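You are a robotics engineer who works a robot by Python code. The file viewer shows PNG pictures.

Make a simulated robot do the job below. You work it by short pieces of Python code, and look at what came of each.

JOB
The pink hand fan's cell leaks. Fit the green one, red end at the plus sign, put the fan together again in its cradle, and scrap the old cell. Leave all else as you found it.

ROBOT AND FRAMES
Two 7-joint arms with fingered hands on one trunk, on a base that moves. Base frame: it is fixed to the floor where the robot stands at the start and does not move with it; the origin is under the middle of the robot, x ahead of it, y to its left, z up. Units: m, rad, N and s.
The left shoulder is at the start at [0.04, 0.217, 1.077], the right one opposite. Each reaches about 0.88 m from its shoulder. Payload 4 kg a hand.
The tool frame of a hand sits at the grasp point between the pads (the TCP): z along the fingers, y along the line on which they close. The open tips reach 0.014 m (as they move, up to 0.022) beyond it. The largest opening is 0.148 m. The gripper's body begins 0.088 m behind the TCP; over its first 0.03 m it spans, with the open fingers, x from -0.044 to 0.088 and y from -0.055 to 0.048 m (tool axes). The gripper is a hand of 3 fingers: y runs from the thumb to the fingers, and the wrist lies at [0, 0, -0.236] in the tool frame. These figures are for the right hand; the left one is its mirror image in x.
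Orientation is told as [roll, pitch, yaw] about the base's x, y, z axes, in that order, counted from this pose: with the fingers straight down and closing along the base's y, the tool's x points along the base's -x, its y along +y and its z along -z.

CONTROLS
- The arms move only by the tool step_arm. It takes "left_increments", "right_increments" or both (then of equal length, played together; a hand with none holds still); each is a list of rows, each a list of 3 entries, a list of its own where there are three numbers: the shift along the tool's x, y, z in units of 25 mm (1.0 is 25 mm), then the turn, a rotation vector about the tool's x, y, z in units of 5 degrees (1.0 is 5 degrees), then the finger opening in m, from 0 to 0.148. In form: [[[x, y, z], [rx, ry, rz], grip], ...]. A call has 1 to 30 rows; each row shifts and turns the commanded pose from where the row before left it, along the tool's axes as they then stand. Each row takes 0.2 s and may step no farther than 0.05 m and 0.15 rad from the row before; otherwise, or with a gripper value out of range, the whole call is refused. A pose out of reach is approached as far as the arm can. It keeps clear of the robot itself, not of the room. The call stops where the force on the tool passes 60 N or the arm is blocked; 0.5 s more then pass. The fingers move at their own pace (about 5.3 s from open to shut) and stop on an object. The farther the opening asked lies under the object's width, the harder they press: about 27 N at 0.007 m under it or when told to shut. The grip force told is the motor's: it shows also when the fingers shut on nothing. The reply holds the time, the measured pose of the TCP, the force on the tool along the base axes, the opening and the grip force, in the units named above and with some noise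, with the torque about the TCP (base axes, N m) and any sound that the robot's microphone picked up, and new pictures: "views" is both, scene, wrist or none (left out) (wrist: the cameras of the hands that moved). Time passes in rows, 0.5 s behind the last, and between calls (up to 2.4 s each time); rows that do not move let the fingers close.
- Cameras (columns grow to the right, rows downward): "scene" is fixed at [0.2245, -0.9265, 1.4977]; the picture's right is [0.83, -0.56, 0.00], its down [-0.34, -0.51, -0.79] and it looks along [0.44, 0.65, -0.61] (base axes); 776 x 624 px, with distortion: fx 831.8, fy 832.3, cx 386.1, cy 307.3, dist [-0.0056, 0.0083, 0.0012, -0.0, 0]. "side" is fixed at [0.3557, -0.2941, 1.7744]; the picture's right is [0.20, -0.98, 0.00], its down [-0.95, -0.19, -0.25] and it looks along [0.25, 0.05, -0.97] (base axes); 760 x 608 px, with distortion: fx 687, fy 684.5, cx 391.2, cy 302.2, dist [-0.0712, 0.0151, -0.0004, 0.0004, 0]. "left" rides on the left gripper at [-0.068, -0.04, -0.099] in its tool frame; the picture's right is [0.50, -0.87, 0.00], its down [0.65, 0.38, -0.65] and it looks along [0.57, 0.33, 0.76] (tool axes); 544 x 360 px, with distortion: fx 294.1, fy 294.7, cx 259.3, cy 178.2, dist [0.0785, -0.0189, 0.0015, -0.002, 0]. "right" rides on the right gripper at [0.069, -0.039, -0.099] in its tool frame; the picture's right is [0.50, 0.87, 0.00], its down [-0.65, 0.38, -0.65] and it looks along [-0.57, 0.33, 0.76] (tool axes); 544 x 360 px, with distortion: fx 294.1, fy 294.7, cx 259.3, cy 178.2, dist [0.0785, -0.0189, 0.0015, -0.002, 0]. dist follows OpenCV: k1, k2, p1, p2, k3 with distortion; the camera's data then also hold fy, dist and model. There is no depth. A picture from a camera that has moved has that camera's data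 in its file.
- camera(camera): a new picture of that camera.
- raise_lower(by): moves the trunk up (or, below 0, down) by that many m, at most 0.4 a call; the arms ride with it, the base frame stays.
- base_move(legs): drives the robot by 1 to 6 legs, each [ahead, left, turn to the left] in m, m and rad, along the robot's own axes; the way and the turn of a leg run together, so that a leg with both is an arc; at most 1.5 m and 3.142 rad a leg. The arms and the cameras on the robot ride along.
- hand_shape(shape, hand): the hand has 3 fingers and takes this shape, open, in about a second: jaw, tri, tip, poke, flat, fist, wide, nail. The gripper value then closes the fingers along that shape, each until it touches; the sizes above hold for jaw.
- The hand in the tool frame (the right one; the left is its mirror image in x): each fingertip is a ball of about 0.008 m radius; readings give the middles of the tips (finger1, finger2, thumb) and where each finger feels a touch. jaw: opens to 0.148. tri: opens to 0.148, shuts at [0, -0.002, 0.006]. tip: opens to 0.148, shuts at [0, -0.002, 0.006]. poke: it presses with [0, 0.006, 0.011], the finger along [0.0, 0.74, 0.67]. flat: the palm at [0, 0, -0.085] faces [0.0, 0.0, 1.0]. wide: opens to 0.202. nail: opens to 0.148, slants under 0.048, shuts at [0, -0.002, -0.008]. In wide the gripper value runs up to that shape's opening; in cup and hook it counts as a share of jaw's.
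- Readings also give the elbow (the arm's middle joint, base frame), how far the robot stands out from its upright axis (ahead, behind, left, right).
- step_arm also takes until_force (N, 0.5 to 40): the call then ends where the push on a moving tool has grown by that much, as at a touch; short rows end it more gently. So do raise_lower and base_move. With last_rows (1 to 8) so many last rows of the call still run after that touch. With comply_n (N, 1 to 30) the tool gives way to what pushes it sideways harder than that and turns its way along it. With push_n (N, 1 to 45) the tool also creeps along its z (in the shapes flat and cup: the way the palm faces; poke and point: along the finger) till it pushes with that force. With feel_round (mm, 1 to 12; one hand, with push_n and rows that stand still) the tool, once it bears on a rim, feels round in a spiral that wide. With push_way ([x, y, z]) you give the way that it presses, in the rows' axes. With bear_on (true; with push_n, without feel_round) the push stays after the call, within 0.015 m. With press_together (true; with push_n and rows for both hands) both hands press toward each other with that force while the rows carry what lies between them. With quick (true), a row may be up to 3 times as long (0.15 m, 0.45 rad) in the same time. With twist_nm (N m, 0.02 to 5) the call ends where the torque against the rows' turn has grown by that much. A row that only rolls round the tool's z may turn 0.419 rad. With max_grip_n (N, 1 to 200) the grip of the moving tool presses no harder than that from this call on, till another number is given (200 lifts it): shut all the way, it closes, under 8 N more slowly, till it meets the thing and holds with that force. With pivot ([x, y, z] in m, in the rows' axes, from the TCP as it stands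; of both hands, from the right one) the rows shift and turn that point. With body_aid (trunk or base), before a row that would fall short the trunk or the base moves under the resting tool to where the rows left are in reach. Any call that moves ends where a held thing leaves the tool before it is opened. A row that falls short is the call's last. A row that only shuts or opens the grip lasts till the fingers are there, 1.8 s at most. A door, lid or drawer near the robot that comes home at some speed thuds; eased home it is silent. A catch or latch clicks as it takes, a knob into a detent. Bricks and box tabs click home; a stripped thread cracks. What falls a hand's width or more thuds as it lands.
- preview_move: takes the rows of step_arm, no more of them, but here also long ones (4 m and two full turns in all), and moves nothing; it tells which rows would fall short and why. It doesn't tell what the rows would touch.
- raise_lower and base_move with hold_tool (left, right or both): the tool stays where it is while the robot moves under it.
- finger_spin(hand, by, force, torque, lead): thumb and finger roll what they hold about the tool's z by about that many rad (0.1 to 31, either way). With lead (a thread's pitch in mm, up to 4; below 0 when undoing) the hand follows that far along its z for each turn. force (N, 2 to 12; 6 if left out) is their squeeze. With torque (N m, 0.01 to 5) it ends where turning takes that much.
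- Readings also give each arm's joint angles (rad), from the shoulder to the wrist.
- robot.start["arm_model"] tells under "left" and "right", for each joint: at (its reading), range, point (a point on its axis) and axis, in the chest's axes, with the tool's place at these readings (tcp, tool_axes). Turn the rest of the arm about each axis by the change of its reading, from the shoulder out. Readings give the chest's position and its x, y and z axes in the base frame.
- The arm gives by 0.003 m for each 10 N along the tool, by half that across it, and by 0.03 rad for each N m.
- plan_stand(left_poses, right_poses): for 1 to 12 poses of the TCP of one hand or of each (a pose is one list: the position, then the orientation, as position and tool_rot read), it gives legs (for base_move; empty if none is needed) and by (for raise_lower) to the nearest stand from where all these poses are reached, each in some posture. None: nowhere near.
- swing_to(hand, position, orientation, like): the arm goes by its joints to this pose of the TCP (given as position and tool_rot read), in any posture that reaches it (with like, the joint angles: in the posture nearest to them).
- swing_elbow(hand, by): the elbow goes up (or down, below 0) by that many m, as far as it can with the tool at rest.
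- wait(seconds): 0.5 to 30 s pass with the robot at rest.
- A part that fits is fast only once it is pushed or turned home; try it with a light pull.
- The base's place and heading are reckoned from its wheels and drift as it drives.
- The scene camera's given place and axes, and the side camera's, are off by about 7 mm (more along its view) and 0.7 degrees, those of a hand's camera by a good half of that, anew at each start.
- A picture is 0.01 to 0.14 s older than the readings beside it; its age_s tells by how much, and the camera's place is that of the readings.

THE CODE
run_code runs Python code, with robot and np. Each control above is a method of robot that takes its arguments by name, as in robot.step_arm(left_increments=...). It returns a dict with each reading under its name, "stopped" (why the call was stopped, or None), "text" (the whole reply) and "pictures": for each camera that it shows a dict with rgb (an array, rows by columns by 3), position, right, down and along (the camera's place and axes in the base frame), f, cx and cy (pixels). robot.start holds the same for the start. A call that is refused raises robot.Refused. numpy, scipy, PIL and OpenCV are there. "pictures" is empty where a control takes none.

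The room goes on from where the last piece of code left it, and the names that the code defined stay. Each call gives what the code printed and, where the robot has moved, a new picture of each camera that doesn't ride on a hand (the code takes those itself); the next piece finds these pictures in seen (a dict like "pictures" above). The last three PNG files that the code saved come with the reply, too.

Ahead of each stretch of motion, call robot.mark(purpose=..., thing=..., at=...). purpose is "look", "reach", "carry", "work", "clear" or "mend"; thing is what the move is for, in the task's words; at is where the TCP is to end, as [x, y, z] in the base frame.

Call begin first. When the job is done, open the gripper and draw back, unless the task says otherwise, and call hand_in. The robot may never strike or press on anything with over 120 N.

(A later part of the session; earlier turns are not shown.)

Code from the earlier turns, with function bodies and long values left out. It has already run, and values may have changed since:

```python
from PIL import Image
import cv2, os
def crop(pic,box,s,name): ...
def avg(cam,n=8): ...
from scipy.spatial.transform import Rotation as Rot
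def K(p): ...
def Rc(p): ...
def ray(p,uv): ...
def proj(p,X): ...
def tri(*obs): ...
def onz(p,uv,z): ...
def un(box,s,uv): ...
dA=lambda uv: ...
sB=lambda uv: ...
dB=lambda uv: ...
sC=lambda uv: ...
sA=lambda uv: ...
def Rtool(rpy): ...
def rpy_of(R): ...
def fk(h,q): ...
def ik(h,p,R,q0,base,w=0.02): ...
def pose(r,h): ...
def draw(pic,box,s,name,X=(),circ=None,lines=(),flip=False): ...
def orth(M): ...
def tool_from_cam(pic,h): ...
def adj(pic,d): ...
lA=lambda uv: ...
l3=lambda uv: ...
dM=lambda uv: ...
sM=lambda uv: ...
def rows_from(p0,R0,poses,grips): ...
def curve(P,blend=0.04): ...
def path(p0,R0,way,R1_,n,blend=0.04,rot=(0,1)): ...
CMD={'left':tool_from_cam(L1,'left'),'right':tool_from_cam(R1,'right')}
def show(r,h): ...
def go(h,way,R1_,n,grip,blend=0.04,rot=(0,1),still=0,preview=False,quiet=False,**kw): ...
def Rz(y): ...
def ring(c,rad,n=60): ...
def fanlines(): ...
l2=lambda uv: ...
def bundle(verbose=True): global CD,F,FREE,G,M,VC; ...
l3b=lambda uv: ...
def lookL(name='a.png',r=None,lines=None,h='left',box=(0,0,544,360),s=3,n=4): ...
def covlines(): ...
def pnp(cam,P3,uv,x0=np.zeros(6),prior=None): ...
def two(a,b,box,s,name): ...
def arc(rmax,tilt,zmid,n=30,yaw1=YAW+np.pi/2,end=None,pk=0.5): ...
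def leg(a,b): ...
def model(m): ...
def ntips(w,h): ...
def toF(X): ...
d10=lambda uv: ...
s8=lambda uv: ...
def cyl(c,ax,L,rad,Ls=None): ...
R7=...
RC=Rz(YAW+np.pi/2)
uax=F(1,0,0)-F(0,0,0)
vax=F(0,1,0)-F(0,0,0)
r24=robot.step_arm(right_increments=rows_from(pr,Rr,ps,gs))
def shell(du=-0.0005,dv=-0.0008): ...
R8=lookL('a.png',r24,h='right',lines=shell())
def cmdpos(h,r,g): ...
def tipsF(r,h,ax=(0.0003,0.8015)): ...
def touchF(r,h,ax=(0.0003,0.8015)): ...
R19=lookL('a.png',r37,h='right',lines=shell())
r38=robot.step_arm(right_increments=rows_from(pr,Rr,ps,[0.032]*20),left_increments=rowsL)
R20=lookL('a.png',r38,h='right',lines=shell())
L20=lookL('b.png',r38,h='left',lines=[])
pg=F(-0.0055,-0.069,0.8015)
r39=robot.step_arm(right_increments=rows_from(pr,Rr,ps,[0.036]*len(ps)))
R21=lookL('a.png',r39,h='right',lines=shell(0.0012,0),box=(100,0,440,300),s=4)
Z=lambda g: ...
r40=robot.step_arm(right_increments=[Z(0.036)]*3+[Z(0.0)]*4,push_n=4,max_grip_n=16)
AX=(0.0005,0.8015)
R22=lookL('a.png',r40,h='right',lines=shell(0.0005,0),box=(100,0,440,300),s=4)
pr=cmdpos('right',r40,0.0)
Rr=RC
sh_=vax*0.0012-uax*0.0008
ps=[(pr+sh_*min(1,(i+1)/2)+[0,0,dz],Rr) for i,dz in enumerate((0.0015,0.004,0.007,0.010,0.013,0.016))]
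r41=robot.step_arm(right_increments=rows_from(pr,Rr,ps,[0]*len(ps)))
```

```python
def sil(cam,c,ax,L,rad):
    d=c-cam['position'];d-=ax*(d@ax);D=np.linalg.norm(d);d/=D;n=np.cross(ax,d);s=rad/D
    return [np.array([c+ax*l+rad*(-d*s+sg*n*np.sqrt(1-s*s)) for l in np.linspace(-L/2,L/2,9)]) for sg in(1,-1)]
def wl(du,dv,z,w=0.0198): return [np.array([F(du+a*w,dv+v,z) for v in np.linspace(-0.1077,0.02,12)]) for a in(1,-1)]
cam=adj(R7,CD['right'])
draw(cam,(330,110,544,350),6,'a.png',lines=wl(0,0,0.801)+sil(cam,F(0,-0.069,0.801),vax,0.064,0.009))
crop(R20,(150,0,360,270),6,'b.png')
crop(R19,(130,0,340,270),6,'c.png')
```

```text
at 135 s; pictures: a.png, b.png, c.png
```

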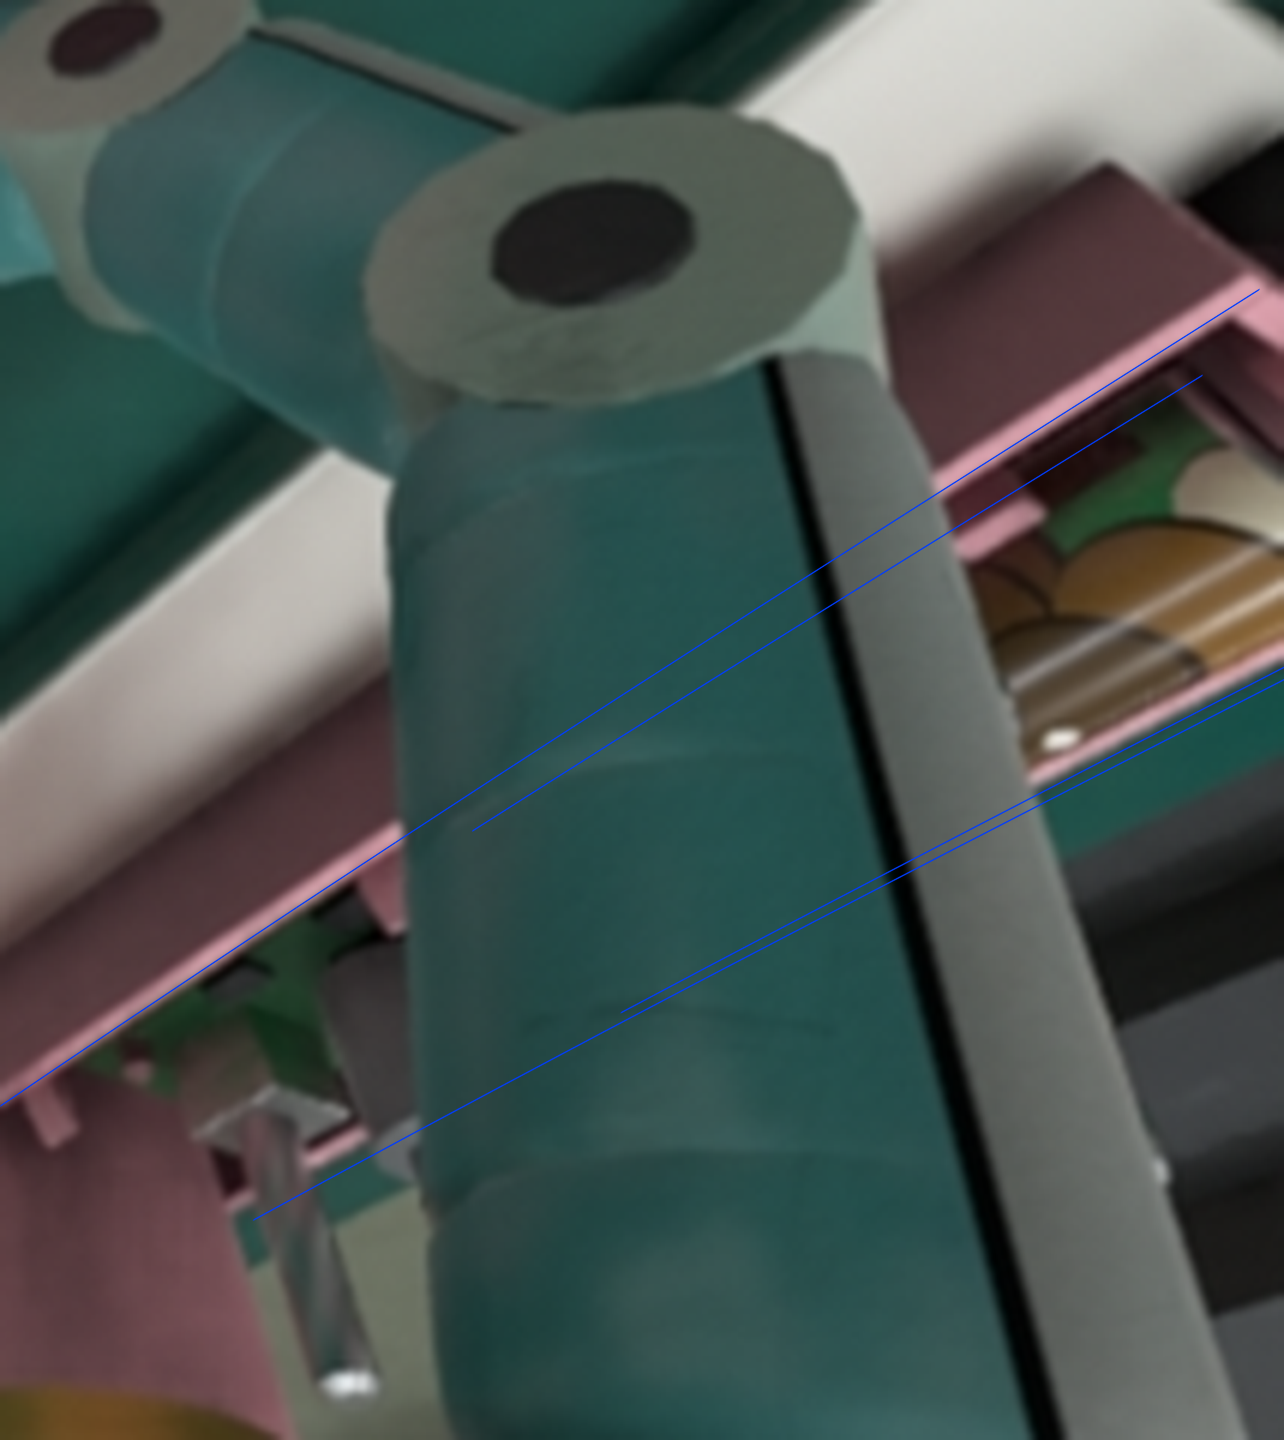

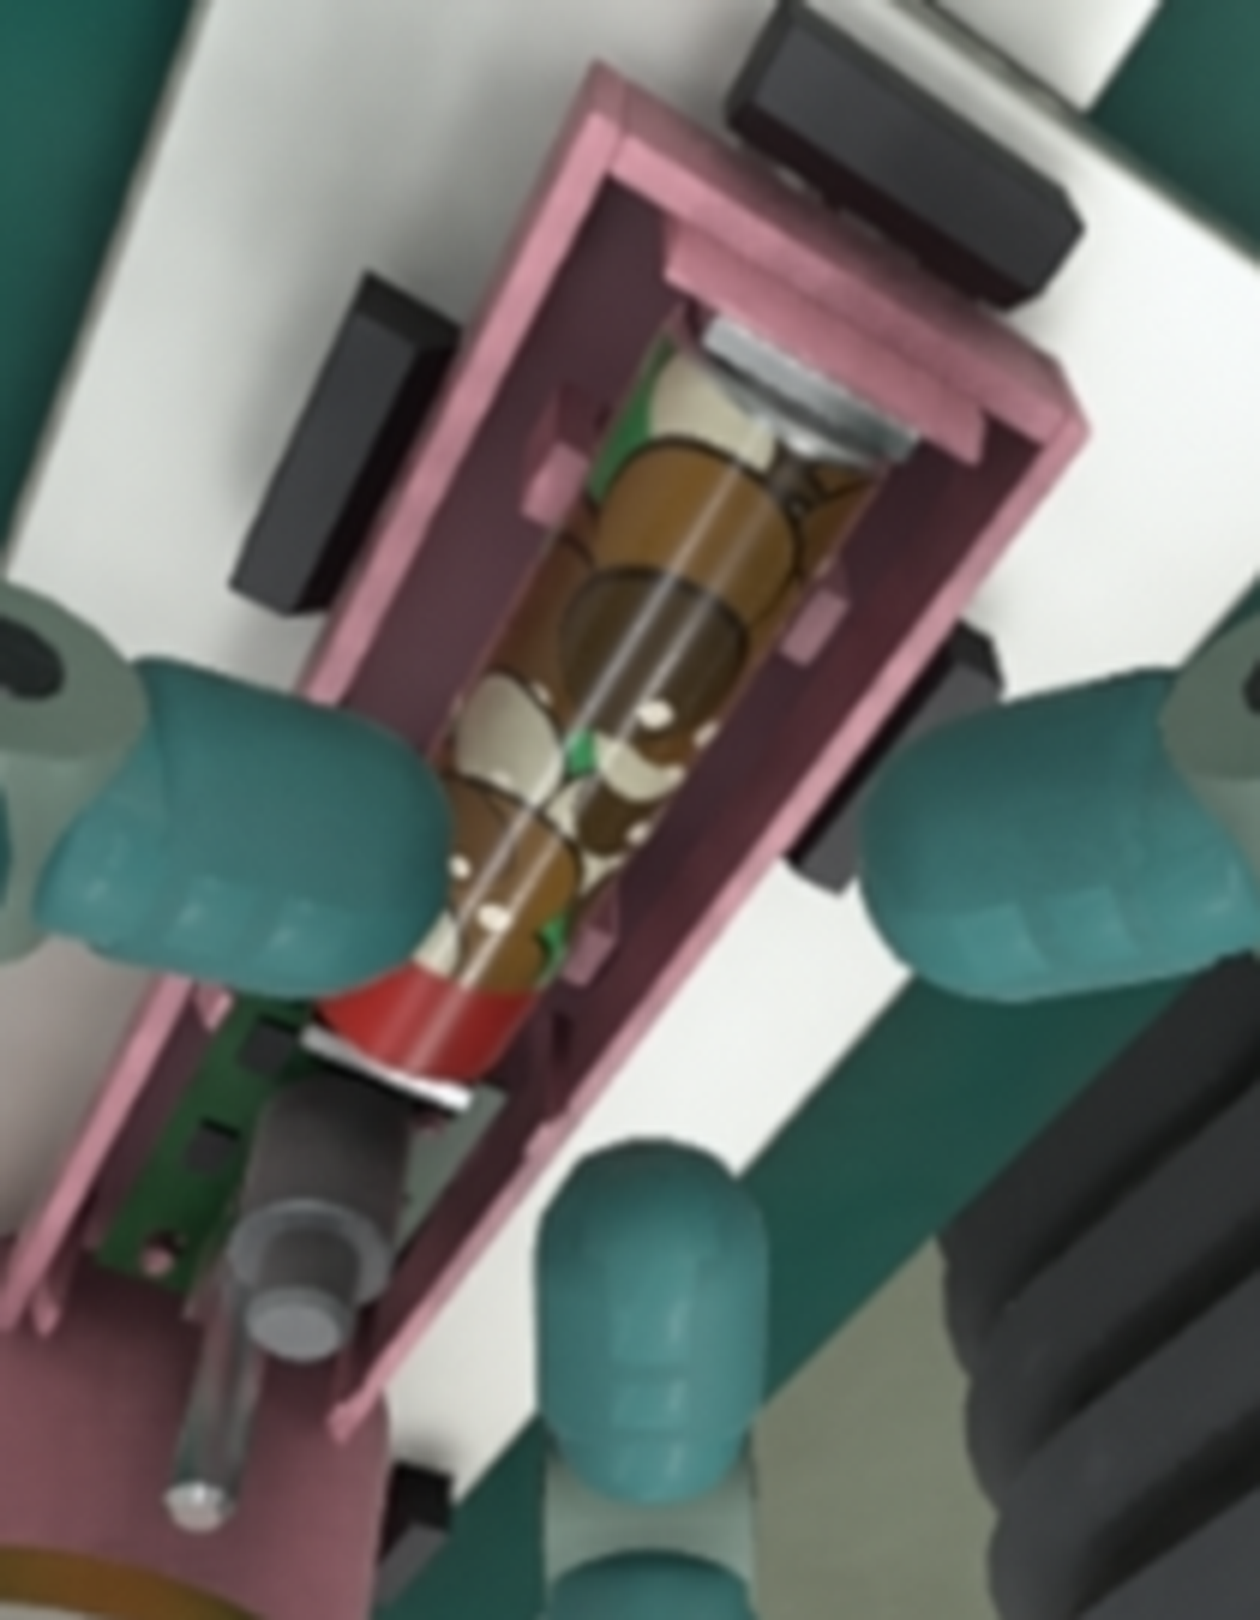

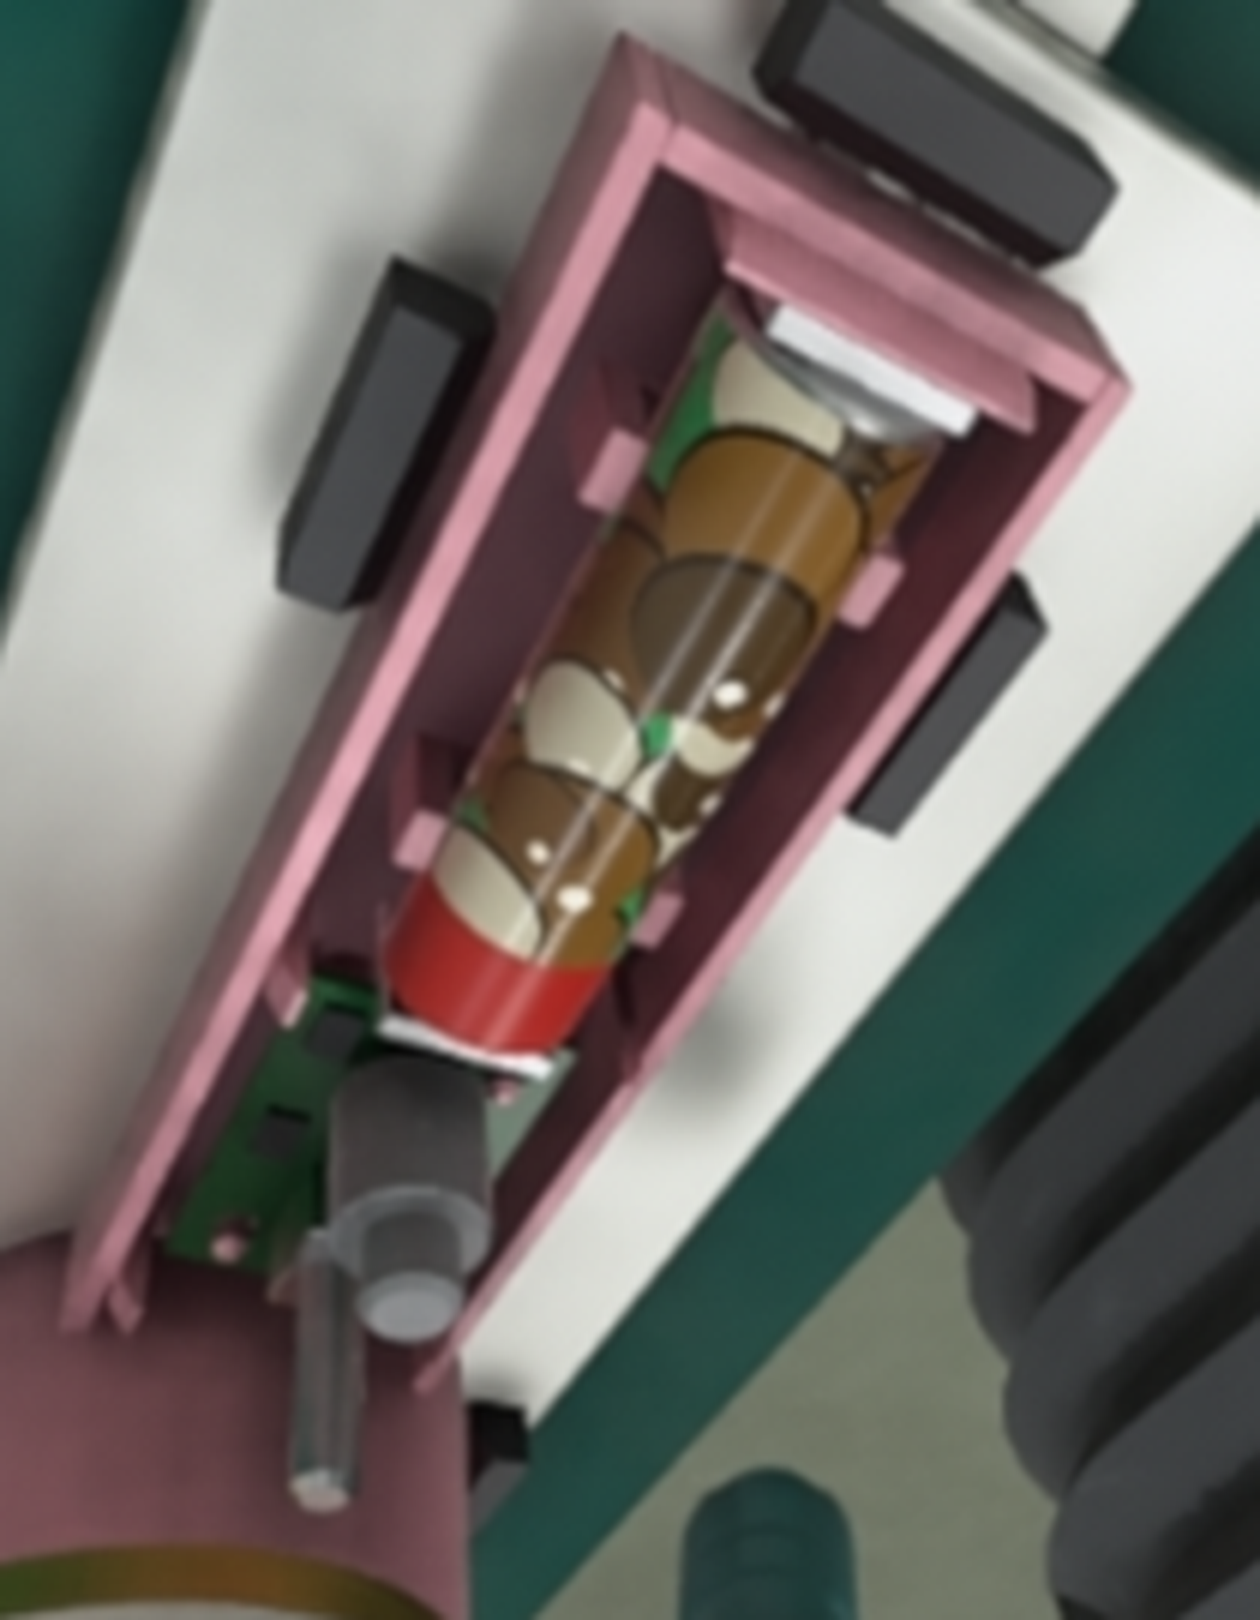

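```python
def slope(cam,uv):
    o,d=ray(cam,uv);return (d@uax)/(-d[2])
def section(cam,far,near,w=0.0198):
    a,b=slope(cam,far),slope(cam,near);H=2*w/(a-b);return np.array([w-a*H,H])
V={}
f7=lambda uv:un((330,110),6,uv);f20=lambda uv:un((150,0),6,uv);f19=lambda uv:un((130,0),6,uv)
V['R7']=(adj(R7,CD['right']),f7((1100,369)),f7((1150,724)),[(f7((1150,704)),-1)],f7((1000,528)))
V['R20']=(adj(R20,CD['right']),f20((472,345)),f20((940,645)),[(f20((500,650)),1),(f20((700,768)),-1),(f20((633,395)),1),(f20((870,510)),-1)],f20((556,483)))
V['R19']=(adj(R19,CD['right']),f19((500,418)),f19((980,612)),[(f19((560,615)),1),(f19((750,750)),-1),(f19((690,360)),1),(f19((915,490)),-1)],f19((613,469)))
L_=[];S_=[]
for k,(cam,fa,ne,ss,sad) in V.items():
    c=section(cam,fa,ne);f=toF(cam['position']);print(k,c,'wall mid u,z by pose',f[0]-c[0],f[2]-c[1])
    for uv,sg in ss:
        s=slope(cam,uv);n=np.array([1,s])/np.hypot(1,s);L_.append((n,n@c,sg))
    s=slope(cam,sad);n=np.array([1,s])/np.hypot(1,s);S_.append((n,n@c))
A=np.array([[n[0],n[1],sg] for n,d,sg in L_]);b=np.array([d for n,d,sg in L_])
x=np.linalg.lstsq(A,b,rcond=None)[0];print('cell u,z,r mm',x*1000,(A@x-b)*1000)
print('saddle top',1000*np.linalg.lstsq(np.array([n for n,d in S_]),np.array([d for n,d in S_]),rcond=None)[0])
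cam=V['R7'][0];c=section(*V['R7'][:3]);s=slope(cam,f7((1108,162)));print('wall height',1000*(c[1]-(0.0198-c[0])/s))
s=slope(cam,f7((1100,398)));print('wall inner',1000*(c[0]+s*c[1]))
```

```text
R7 [0.1499 0.0963] wall mid u,z by pose -0.001953299318983137 0.7982675672006265
R20 [0.0302 0.1206] wall mid u,z by pose 0.0016722951273191178 0.8018607834628495
R19 [0.0472 0.1193] wall mid u,z by pose -0.00025668558019056875 0.799925538627235
cell u,z,r mm [-0.2059 -0.7519  8.9913] [ 0.223   0.7372  0.3574  0.0082 -0.0837 -0.1339 -0.0719 -0.5813 -0.3945]
saddle top [10.9232 -0.0806]
wall height -13.441757047098504
wall inner 17.264919614637662
at 135 s; pictures: none, as the robot has not moved
```

```python
def joint(pic,h,uv,f,off=0.008):
    cam=adj(pic,CD[h]);p,R=tool_from_cam(pic,h);o,d=ray(cam,uv);o=R.T@(o-p);d=R.T@d
    rad=np.array([0,-1,0.]) if f=='t' else np.array([0.866,0.5,0]);lat=np.array([1.,0,0]) if f=='t' else np.array([0.5,-0.866,0])
    X=o+d*(off-o@lat)/(d@lat);return np.array([X@rad,X[2]])*1000
for nm,pic,rr,t,f,tp,fp in [('jaw',R8,r24,(531,361),(1074,317),(220,425),(1319,437)),('nail',R20,r38,(449,327),(1104,337),(119,414),(1449,421))]:
    T=np.array(rr['right_fingertips'])*1000
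    a=joint(pic,'right',l3(t),'t');b=joint(pic,'right',l3(f),'f');ta=np.array([-T[2,1],T[2,2]]);tb=np.array([np.hypot(*T[0,:2]),T[0,2]])
    for k,j,tt,pp in(('thumb',a,ta,joint(pic,'right',l3(tp),'t',0.0115)),('finger',b,tb,joint(pic,'right',l3(fp),'f',0.009))):
        print(nm,k,'PIP',pp,'DIP',j,'tip',tt,'len',np.linalg.norm(tt-j).round(1),'slant',np.degrees(np.arctan2(j[0]-tt[0],tt[1]-j[1])).round())
crop(L20,(285,95,385,160),12,'a.png')
```

```text
jaw thumb PIP [ 53.4866 -43.4088] DIP [ 35.5917 -12.9512] tip [27.2  6.9] len 21.6 slant 23.0
jaw finger PIP [ 53.5342 -41.0548] DIP [42.3957 -8.7469] tip [26.2835  5.9   ] len 21.8 slant 48.0
nail thumb PIP [ 58.5273 -45.9334] DIP [ 44.2307 -13.7269] tip [23.1 -8.4] len 21.8 slant 76.0
nail finger PIP [ 60.5714 -44.1705] DIP [ 44.0395 -14.7642] tip [24.2244 -7.6   ] len 21.1 slant 70.0
at 135 s; pictures: a.png
```

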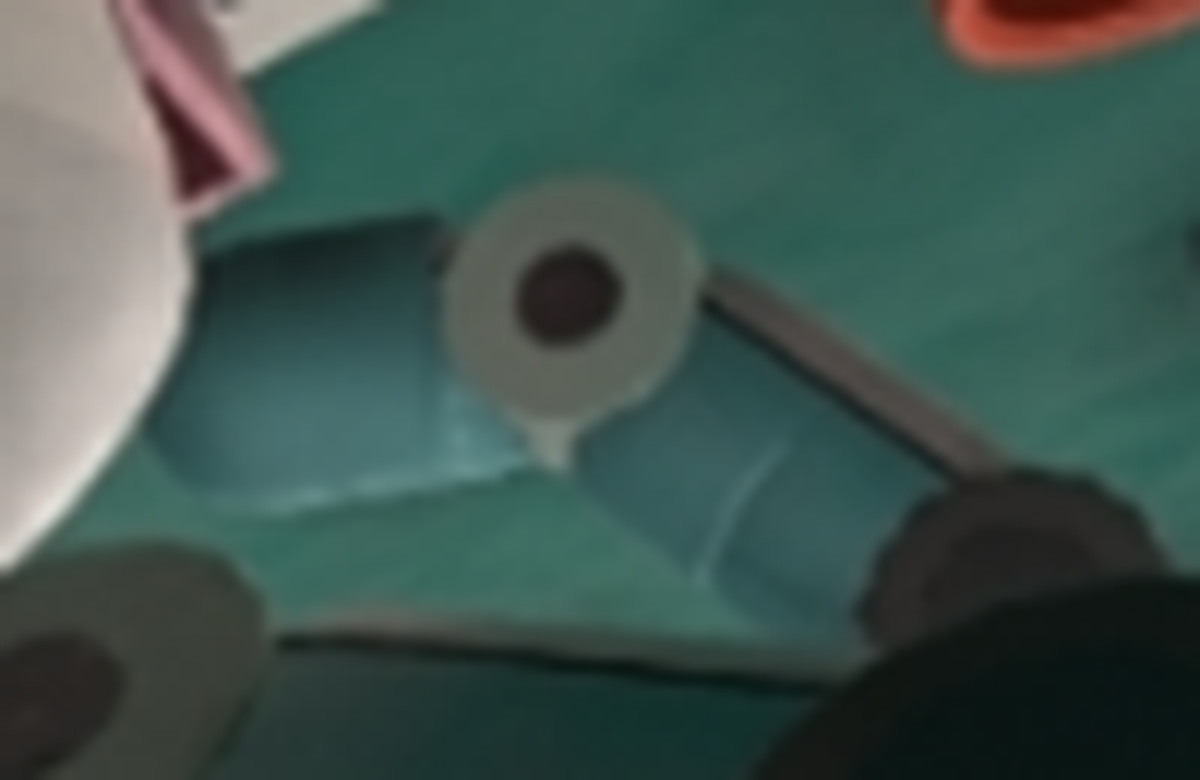

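```python
pr=cmdpos('right',r41,0.0);Rr=pose(r41,'right')[1];print(pr)
RT=Rot.from_rotvec(vax*np.radians(4)).as_matrix()@RC
pg=F(-0.0055,-0.0675,0.8012)
robot.mark(purpose="mend",thing="old cell",at=list(map(float,pg)))
ps=path(pr,Rr,[pg+[0,0,0.011]],RT,6)+[(pg+[0,0,dz],RT) for dz in (0.009,0.006,0.003,0.001,0)]
Rl=pose(r41,'left')[1]
rowsL=[[list(map(float,Rl.T@np.array([0,0,-0.001 if i<4 else 0])/0.025)),[0,0,0],0.0] for i in range(len(ps))]
r42=robot.step_arm(right_increments=rows_from(pr,Rr,ps,[0.033]*len(ps)),left_increments=rowsL);CMD['right']=ps[-1] if not r42['stopped'] else pose(r42,'right');show(r42,'right');tipsF(r42,'right',AX);touchF(r42,'right',AX);print(r42['left_contact_force'])
R24=lookL('a.png',r42,h='right',lines=shell(0.0005,0),box=(100,0,440,300),s=4)
```

```text
[ 0.5434 -0.3444  0.8164]
time: 136.8
right_position: [0.5448, -0.3419, 0.812]
right_tool_rot: [0.031, 0.0, 1.422]
right_contact_force: [0.5, -0.2, -0.7]
right_moment: [0.02, 0.01, 0.03]
right_grip_width: 0.0343
right_grasp_force: 0.0
right_shape: nail
right_fingertips: [[0.0207, 0.0128, -0.008], [-0.0217, 0.0119, -0.0083], [-0.0003, -0.0252, -0.0086]]
right_joint angles: [1.543, 0.389, -1.625, 2.019, -2.176, 1.841, 1.023]
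right_elbow: [0.4855, -0.617, 1.0647]
right joints allow a turn about the tool's z of: [2.443, -4.189]
robot x, y, heading: [0.1585, -0.2259, -0.175]
chest position: [0.1642, -0.2271, 1.0761]
stopped in row 4 (left hand): the held thing left the tool; the commanded pose is now the measured one
stopped: stopped in row 4 (left hand): the held thing left the tool; the commanded pose is now the measured one | cmd [ 0.5448 -0.3419  0.812 ] [0.031 0.    1.422]
tip u,v,dz mm [-19.5 -85.7  18.9] angle 44 dist 27.1
tip u,v,dz mm [-18.5 -43.3  19.2] angle 46 dist 26.7
tip u,v,dz mm [ 18.5 -64.7  18.3] angle 45 dist 26.1
[-0.4, 1.1, 3.2]
tool by cam [ 0.5456 -0.3433  0.8131] [ 0.0322 -0.0006  1.4231]
at 137 s; pictures: scene, side, a.png
```

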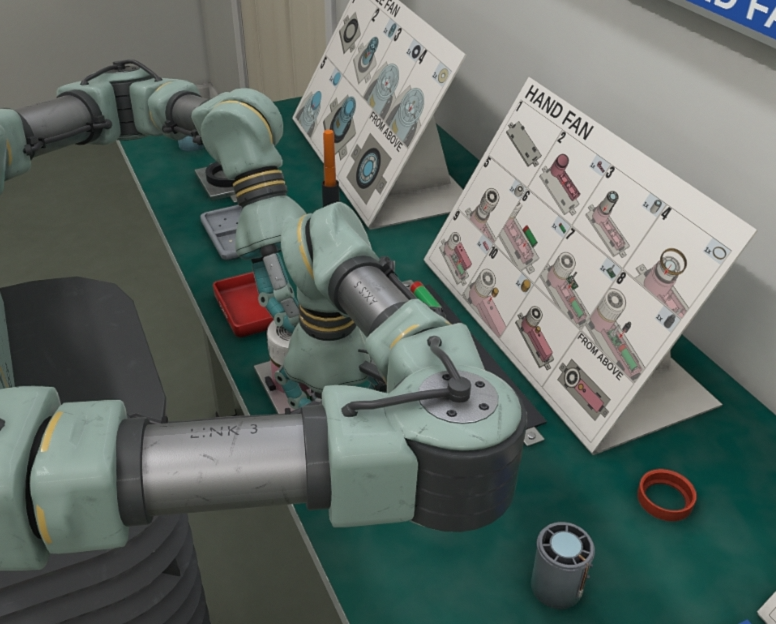

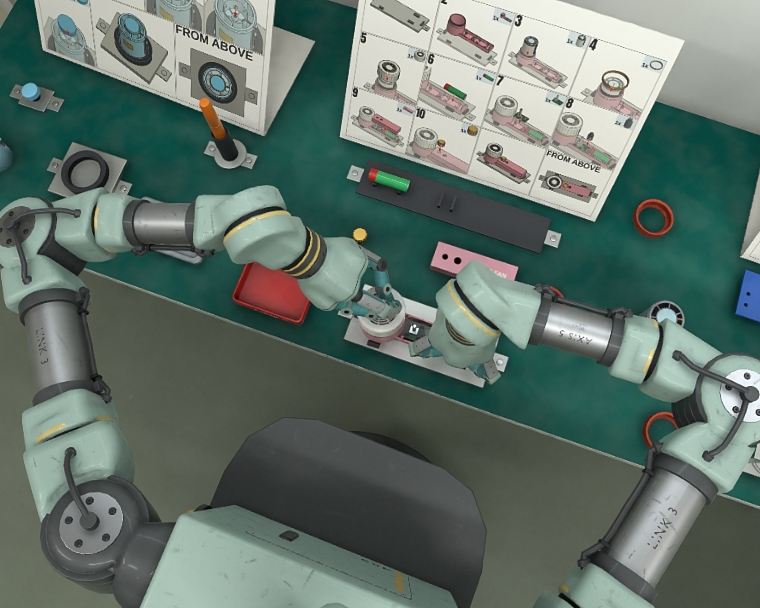

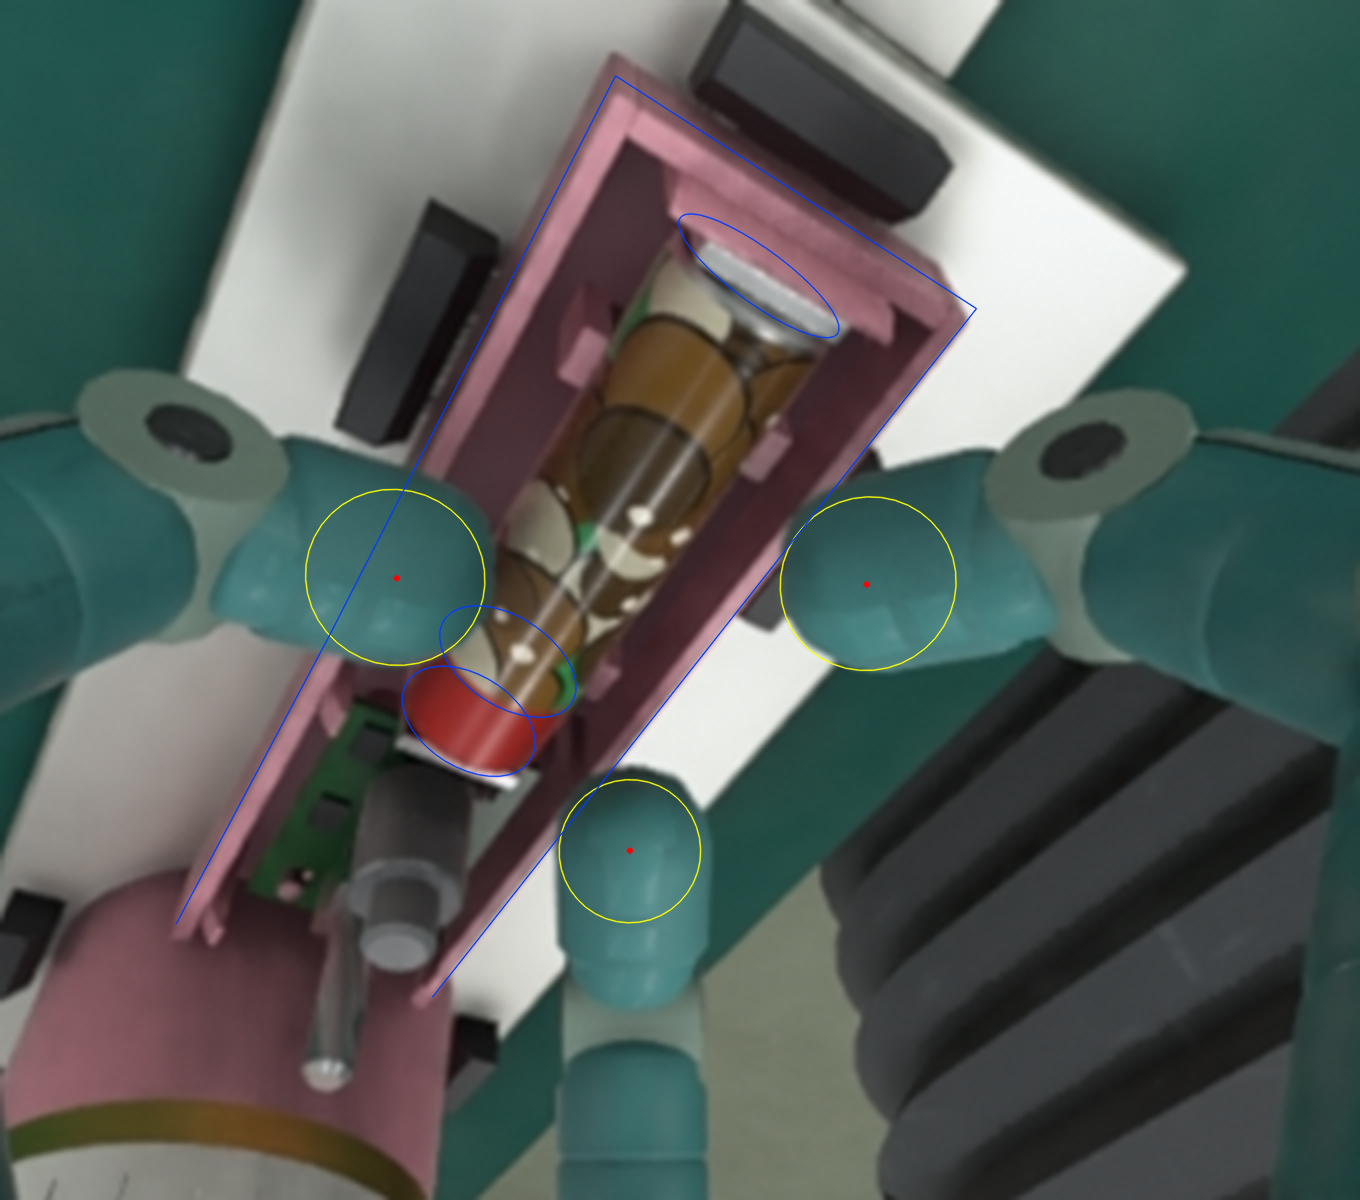

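```python
print([l for l in r42['text'].split('\n') if l.startswith('left')])
pr=(cmdpos('right',r42,0.033)+tool_from_cam(R24,'right')[0])/2;Rr=pose(r42,'right')[1];print(pr)
pg=F(-0.0062,-0.068,0.8012)
ps=path(pr,Rr,[pg+[0,0,0.006]],RT,3)+[(pg+[0,0,dz],RT) for dz in (0.0035,0.0015,0)]
r43=robot.step_arm(right_increments=rows_from(pr,Rr,ps,[0.033]*len(ps)));CMD['right']=ps[-1] if not r43['stopped'] else pose(r43,'right');show(r43,'right');tipsF(r43,'right',AX);touchF(r43,'right',AX)
if not r43['stopped']:
    r44=robot.step_arm(right_increments=[Z(0.033)]*3+[Z(0.0)]*4,push_n=6,max_grip_n=6);show(r44,'right');tipsF(r44,'right',AX);touchF(r44,'right',AX);print(r44['left_contact_force'])
    R25=lookL('a.png',r44,h='right',lines=shell(0.0005,0),box=(100,0,440,300),s=4)
```

```text
['left_position: [0.5726, -0.2345, 0.8778]', 'left_tool_rot: [-0.037, 0.692, 1.402]', 'left_contact_force: [-0.4, 1.1, 3.2]', 'left_moment: [0.04, 0.02, -0.01]', 'left_grip_width: 0.0028', 'left_grasp_force: 22.1', 'left_shape: jaw', 'left_fingertips: [[0.0052, 0.0084, 0.0014], [0.0099, -0.0015, 0.0062], [0.001, -0.0024, 0.0005]]', 'left_joint angles: [1.258, 0.834, -1.223, 2.192, -1.899, 1.299, 0.942]', 'left_elbow: [0.534, 0.1835, 1.007]', "left joints allow a turn about the tool's z of: [4.014, -2.793]"]
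[ 0.5446 -0.3437  0.8127]
time: 138.6
right_position: [0.5449, -0.3462, 0.8032]
right_tool_rot: [0.065, -0.002, 1.42]
right_contact_force: [0.0, -0.1, 3.0]
right_moment: [-0.03, -0.01, 0.03]
right_grip_width: 0.0343
right_grasp_force: 0.0
right_shape: nail
right_fingertips: [[0.0207, 0.0128, -0.008], [-0.0217, 0.0119, -0.0083], [0.0005, -0.0242, -0.0089]]
right_touch: [-, -, [-0.0002, -0.025, -0.0012]]
right_joint angles: [1.52, 0.391, -1.632, 1.986, -2.162, 1.831, 0.995]
right_elbow: [0.4837, -0.618, 1.0607]
right joints allow a turn about the tool's z of: [2.443, -4.189]
robot x, y, heading: [0.1585, -0.226, -0.175]
chest position: [0.1642, -0.2272, 1.0762]
stopped: None | cmd [ 0.5446 -0.3449  0.8012] [0.0698 0.     1.4221]
tip u,v,dz mm [-18.5 -90.   10.5] angle 30 dist 21.2
tip u,v,dz mm [-17.5 -47.6  10.8] angle 32 dist 20.5
tip u,v,dz mm [ 18.5 -69.8   9. ] angle 26 dist 20.6
  touch [ 18.8 -69.1   1.3]
time: 142.2
right_position: [0.5441, -0.3461, 0.801]
right_tool_rot: [0.063, 0.0, 1.419]
right_contact_force: [-1.5, -3.3, 5.1]
right_mean force: [-1.41, -1.74, 5.46]
right_moment: [-0.04, -0.13, -0.01]
right_grip_width: 0.0161
right_grasp_force: 6.2
right_shape: nail
right_fingertips: [[0.0069, 0.0077, -0.0064], [-0.011, 0.0076, -0.0097], [-0.0002, -0.0212, -0.0076]]
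right_touch: [[0.005, 0.0022, 0.0001], [-0.0092, 0.0019, -0.0024], [-0.0001, -0.0197, -0.001]]
right_joint angles: [1.52, 0.393, -1.634, 1.991, -2.166, 1.831, 1.0]
right_elbow: [0.4844, -0.616, 1.0594]
right joints allow a turn about the tool's z of: [2.443, -4.189]
robot x, y, heading: [0.1585, -0.226, -0.175]
chest position: [0.1635, -0.2278, 1.0764]
stopped: None | cmd [ 0.5446 -0.3449  0.8012] [0.0698 0.     1.4221]
tip u,v,dz mm [-14.3 -76.2   6.4] angle 24 dist 15.6
tip u,v,dz mm [-13.9 -58.3   9.7] angle 35 dist 16.9
tip u,v,dz mm [ 14.7 -69.2   5.8] angle 21 dist 15.7
  touch [ -9.2 -74.3  -0.5]
  touch [ -8.7 -60.1   2. ]
  touch [ 12.7 -69.3  -0.7]
[1.8, 0.3, 4.6]
tool by cam [ 0.5434 -0.3458  0.8023] [ 0.0634 -0.001   1.4209]
at 142 s; pictures: scene, side, a.png
```

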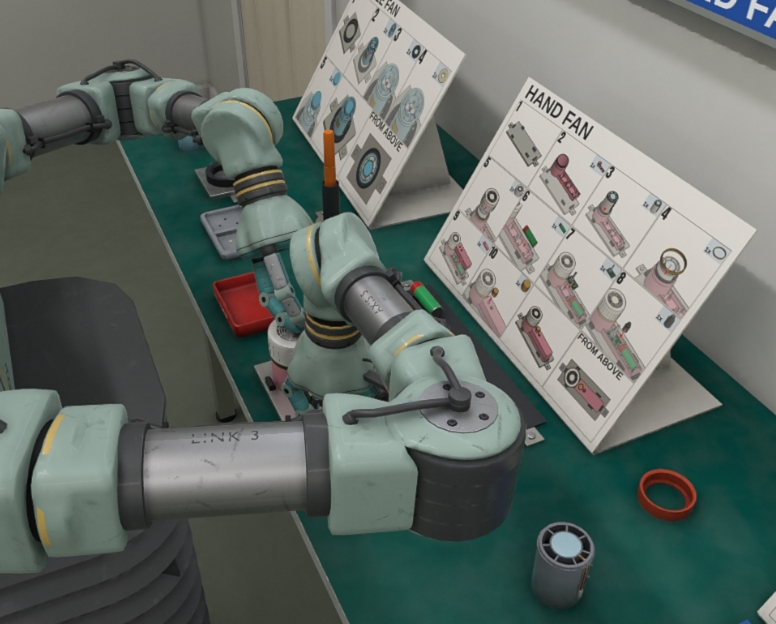

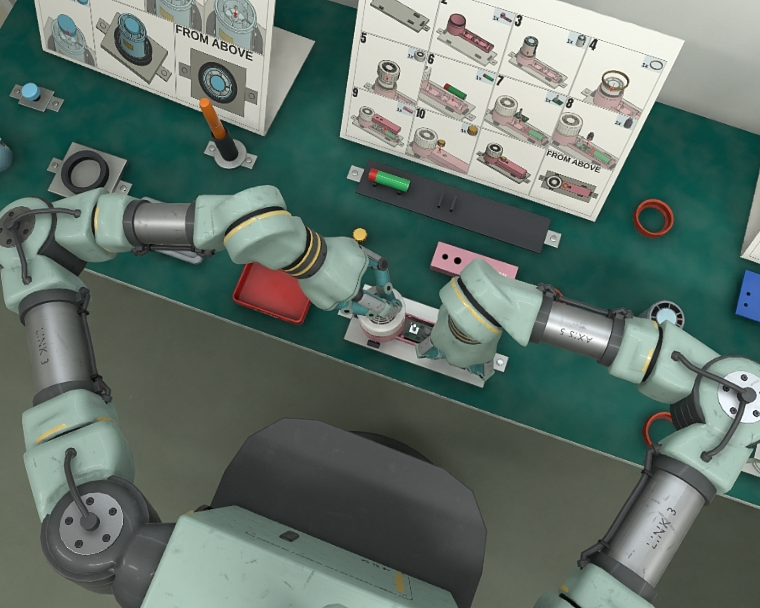

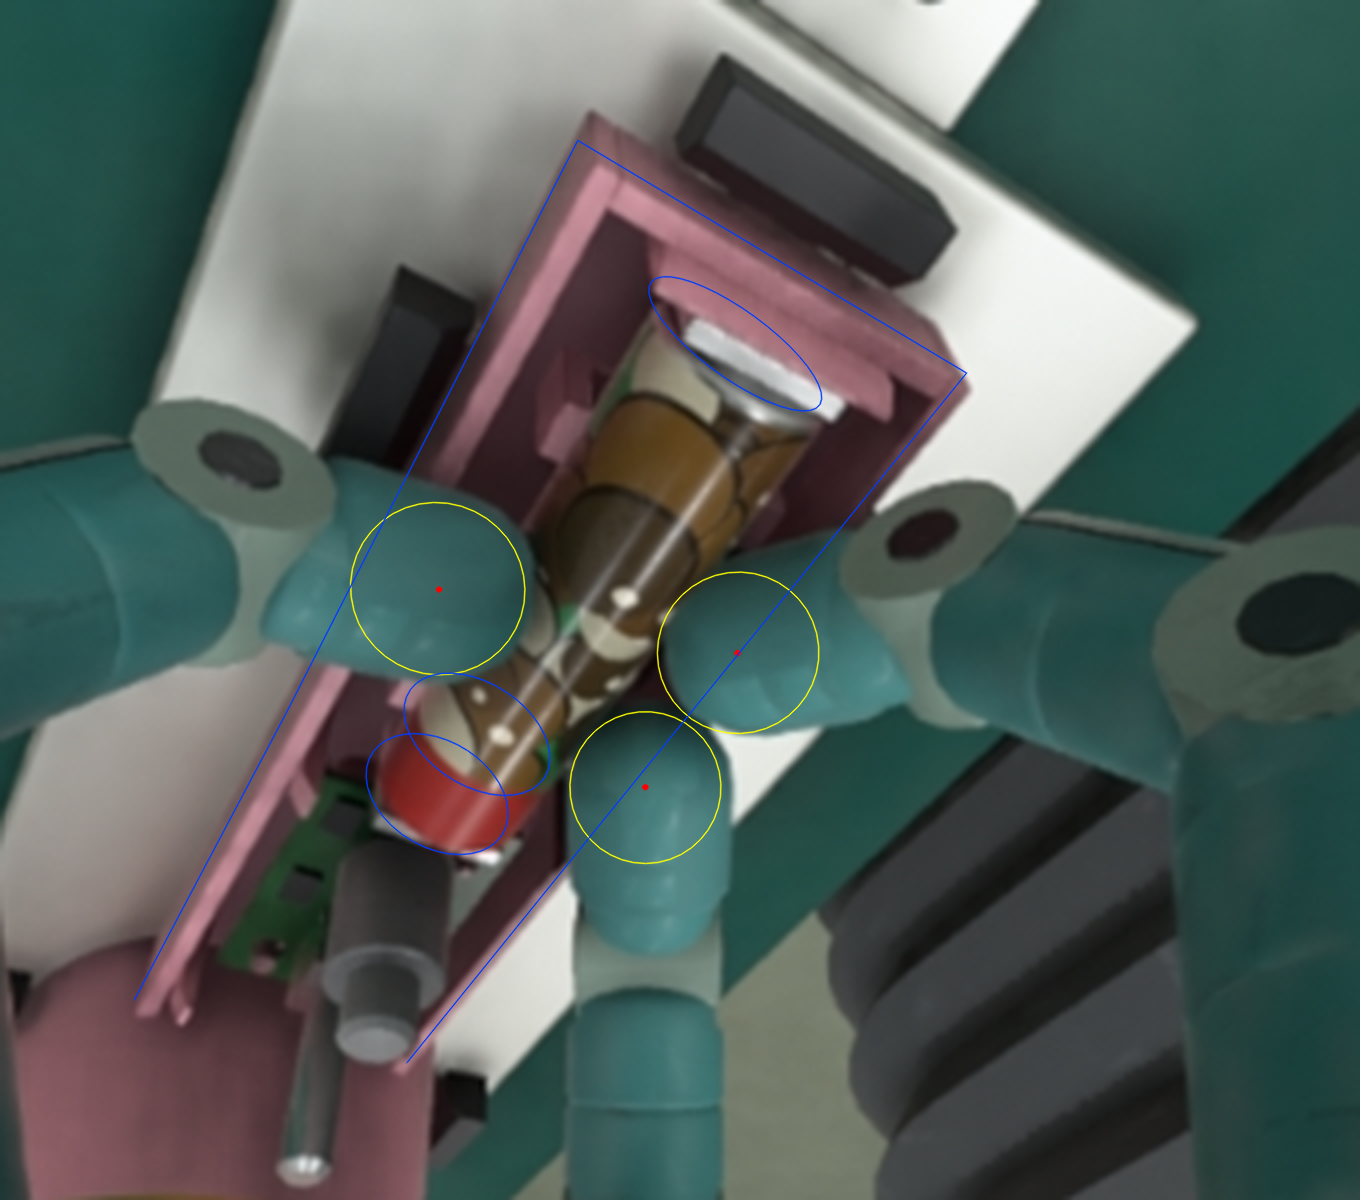

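```python
pr=cmdpos('right',r44,0.0);print(pr);Rr=RT
robot.mark(purpose="work",thing="old cell",at=list(map(float,pr+[0,0,0.008])))
sh_=-vax*0.0008-uax*0.0006
ps=[(pr+sh_*min(1,(i+1)/3)+[0,0,dz],Rr) for i,dz in enumerate((0.001,0.0025,0.0045,0.0065,0.008))]
r45=robot.step_arm(right_increments=rows_from(pr,Rr,ps,[0]*len(ps)));CMD['right']=ps[-1] if not r45['stopped'] else pose(r45,'right');show(r45,'right');tipsF(r45,'right',AX);touchF(r45,'right',AX);print(r45['left_contact_force'])
R26=lookL('a.png',r45,h='right',lines=shell(0.0005,0),box=(100,0,440,300),s=4)
```

```text
[ 0.5434 -0.345   0.7999]
time: 143.7
right_position: [0.5436, -0.3459, 0.8052]
right_tool_rot: [0.066, -0.001, 1.421]
right_contact_force: [-0.3, -0.9, -2.3]
right_moment: [0.02, 0.03, -0.03]
right_grip_width: 0.0143
right_grasp_force: 5.6
right_shape: nail
right_fingertips: [[0.0046, 0.0067, -0.0078], [-0.0103, 0.0062, -0.0118], [0.0002, -0.0209, -0.0072]]
right_touch: [[0.0024, 0.0009, -0.0011], -, [-0.0004, -0.0167, 0.0003]]
right_joint angles: [1.527, 0.393, -1.628, 1.991, -2.155, 1.836, 0.997]
right_elbow: [0.4833, -0.616, 1.0606]
right joints allow a turn about the tool's z of: [2.443, -4.189]
robot x, y, heading: [0.1585, -0.226, -0.175]
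chest position: [0.1641, -0.2274, 1.0761]
stopped: None | cmd [ 0.5426 -0.3457  0.8079] [0.0698 0.     1.4221]
tip u,v,dz mm [-13.7 -73.8  11.9] angle 41 dist 18.1
tip u,v,dz mm [-12.9 -58.9  15.9] angle 51 dist 20.5
tip u,v,dz mm [ 13.8 -69.4   9.5] angle 35 dist 16.8
  touch [ -8.3 -71.6   4.9]
  touch [  9.1 -68.8   2.3]
[0.8, 0.7, 4.2]
tool by cam [ 0.543  -0.3459  0.8074] [ 0.0692 -0.0003  1.4218]
at 144 s; pictures: scene, side, a.png
```

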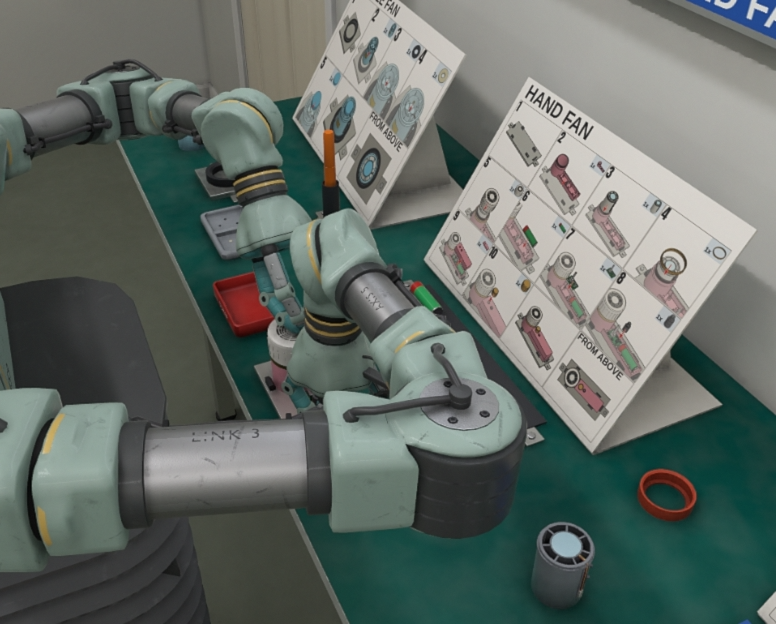

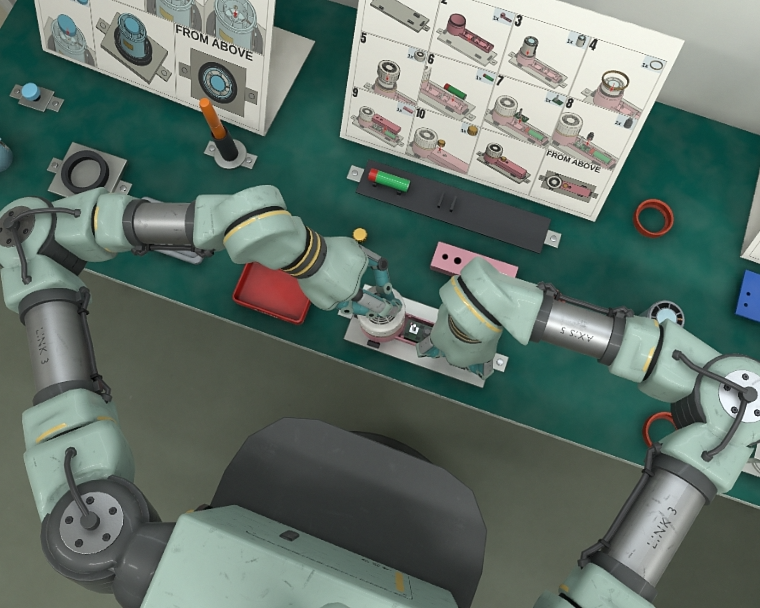

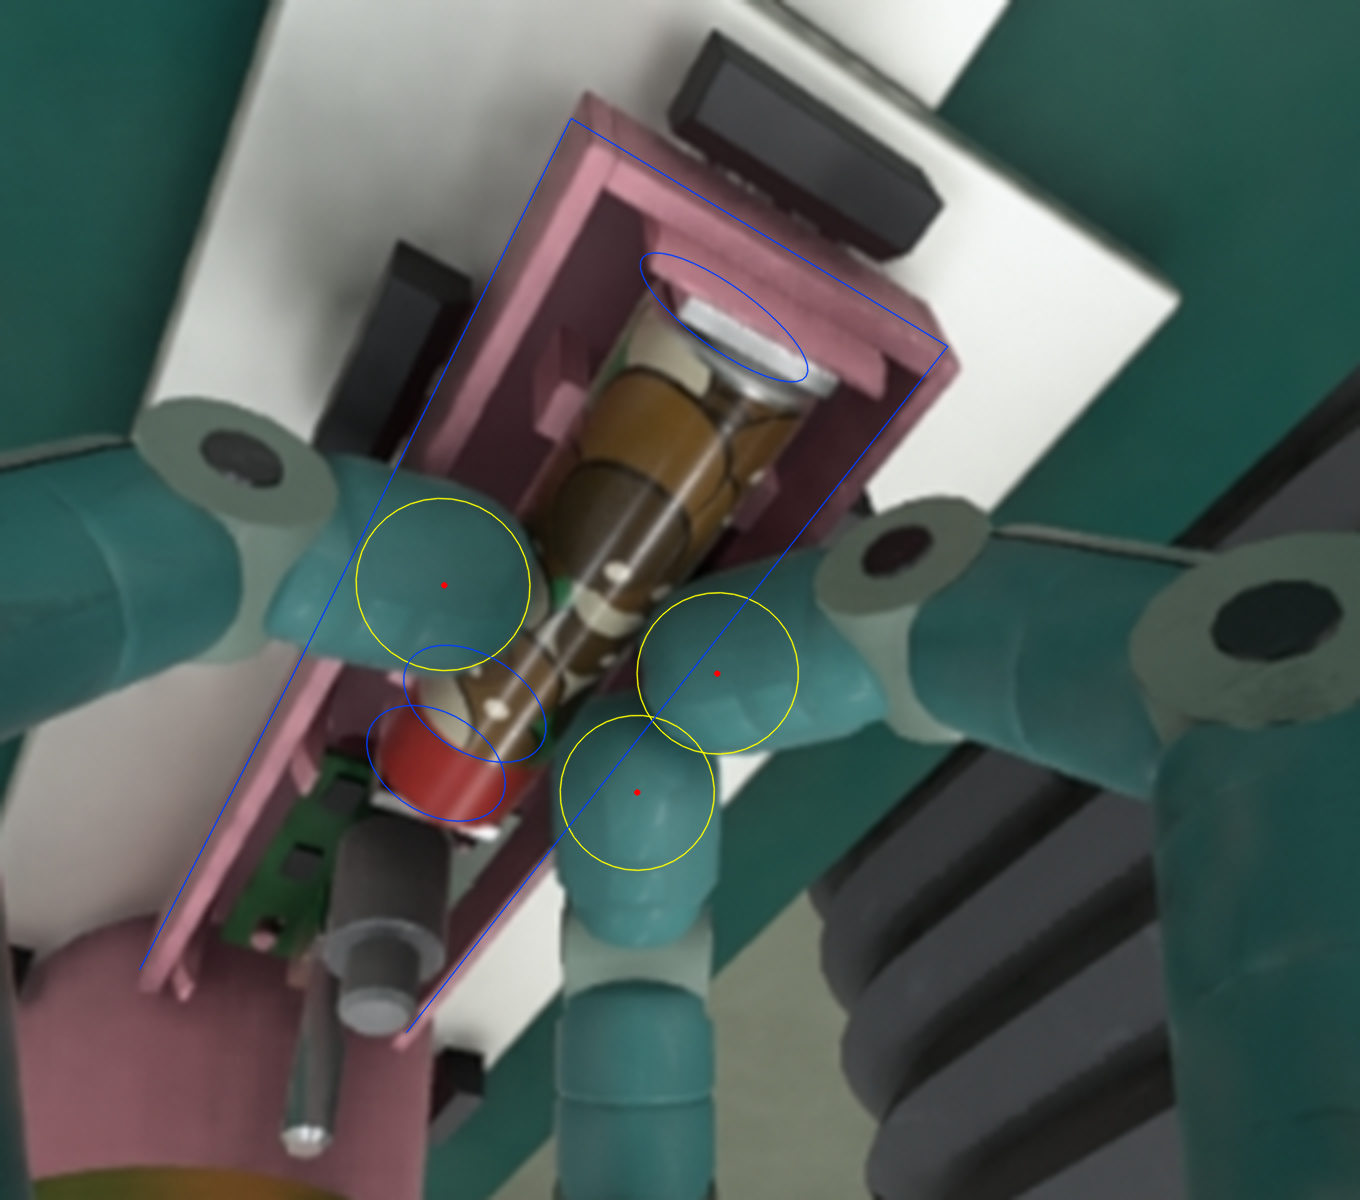

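```python
def rect(pic,h,z,u=(-0.025,0.025),v=(-0.115,-0.02),s=12000):
    cam=adj(pic,CD[h]);U,Vv=np.meshgrid(np.arange(u[1],u[0],-1/s),np.arange(v[0],v[1],1/s))
    X=F(0,0,z)+U[...,None]*uax+Vv[...,None]*vax
    m=proj(cam,X.reshape(-1,3)).reshape(U.shape+(2,)).astype(np.float32)
    return cv2.remap(pic['rgb'],m[...,0],m[...,1],cv2.INTER_CUBIC)
Image.fromarray(np.hstack([rect(p,'right',0.806,u=(-0.02,0.02),s=9000) for p in (R21,R22,R24,R25,R26)])).save('a.png')
```

```text
at 144 s; pictures: a.png
```

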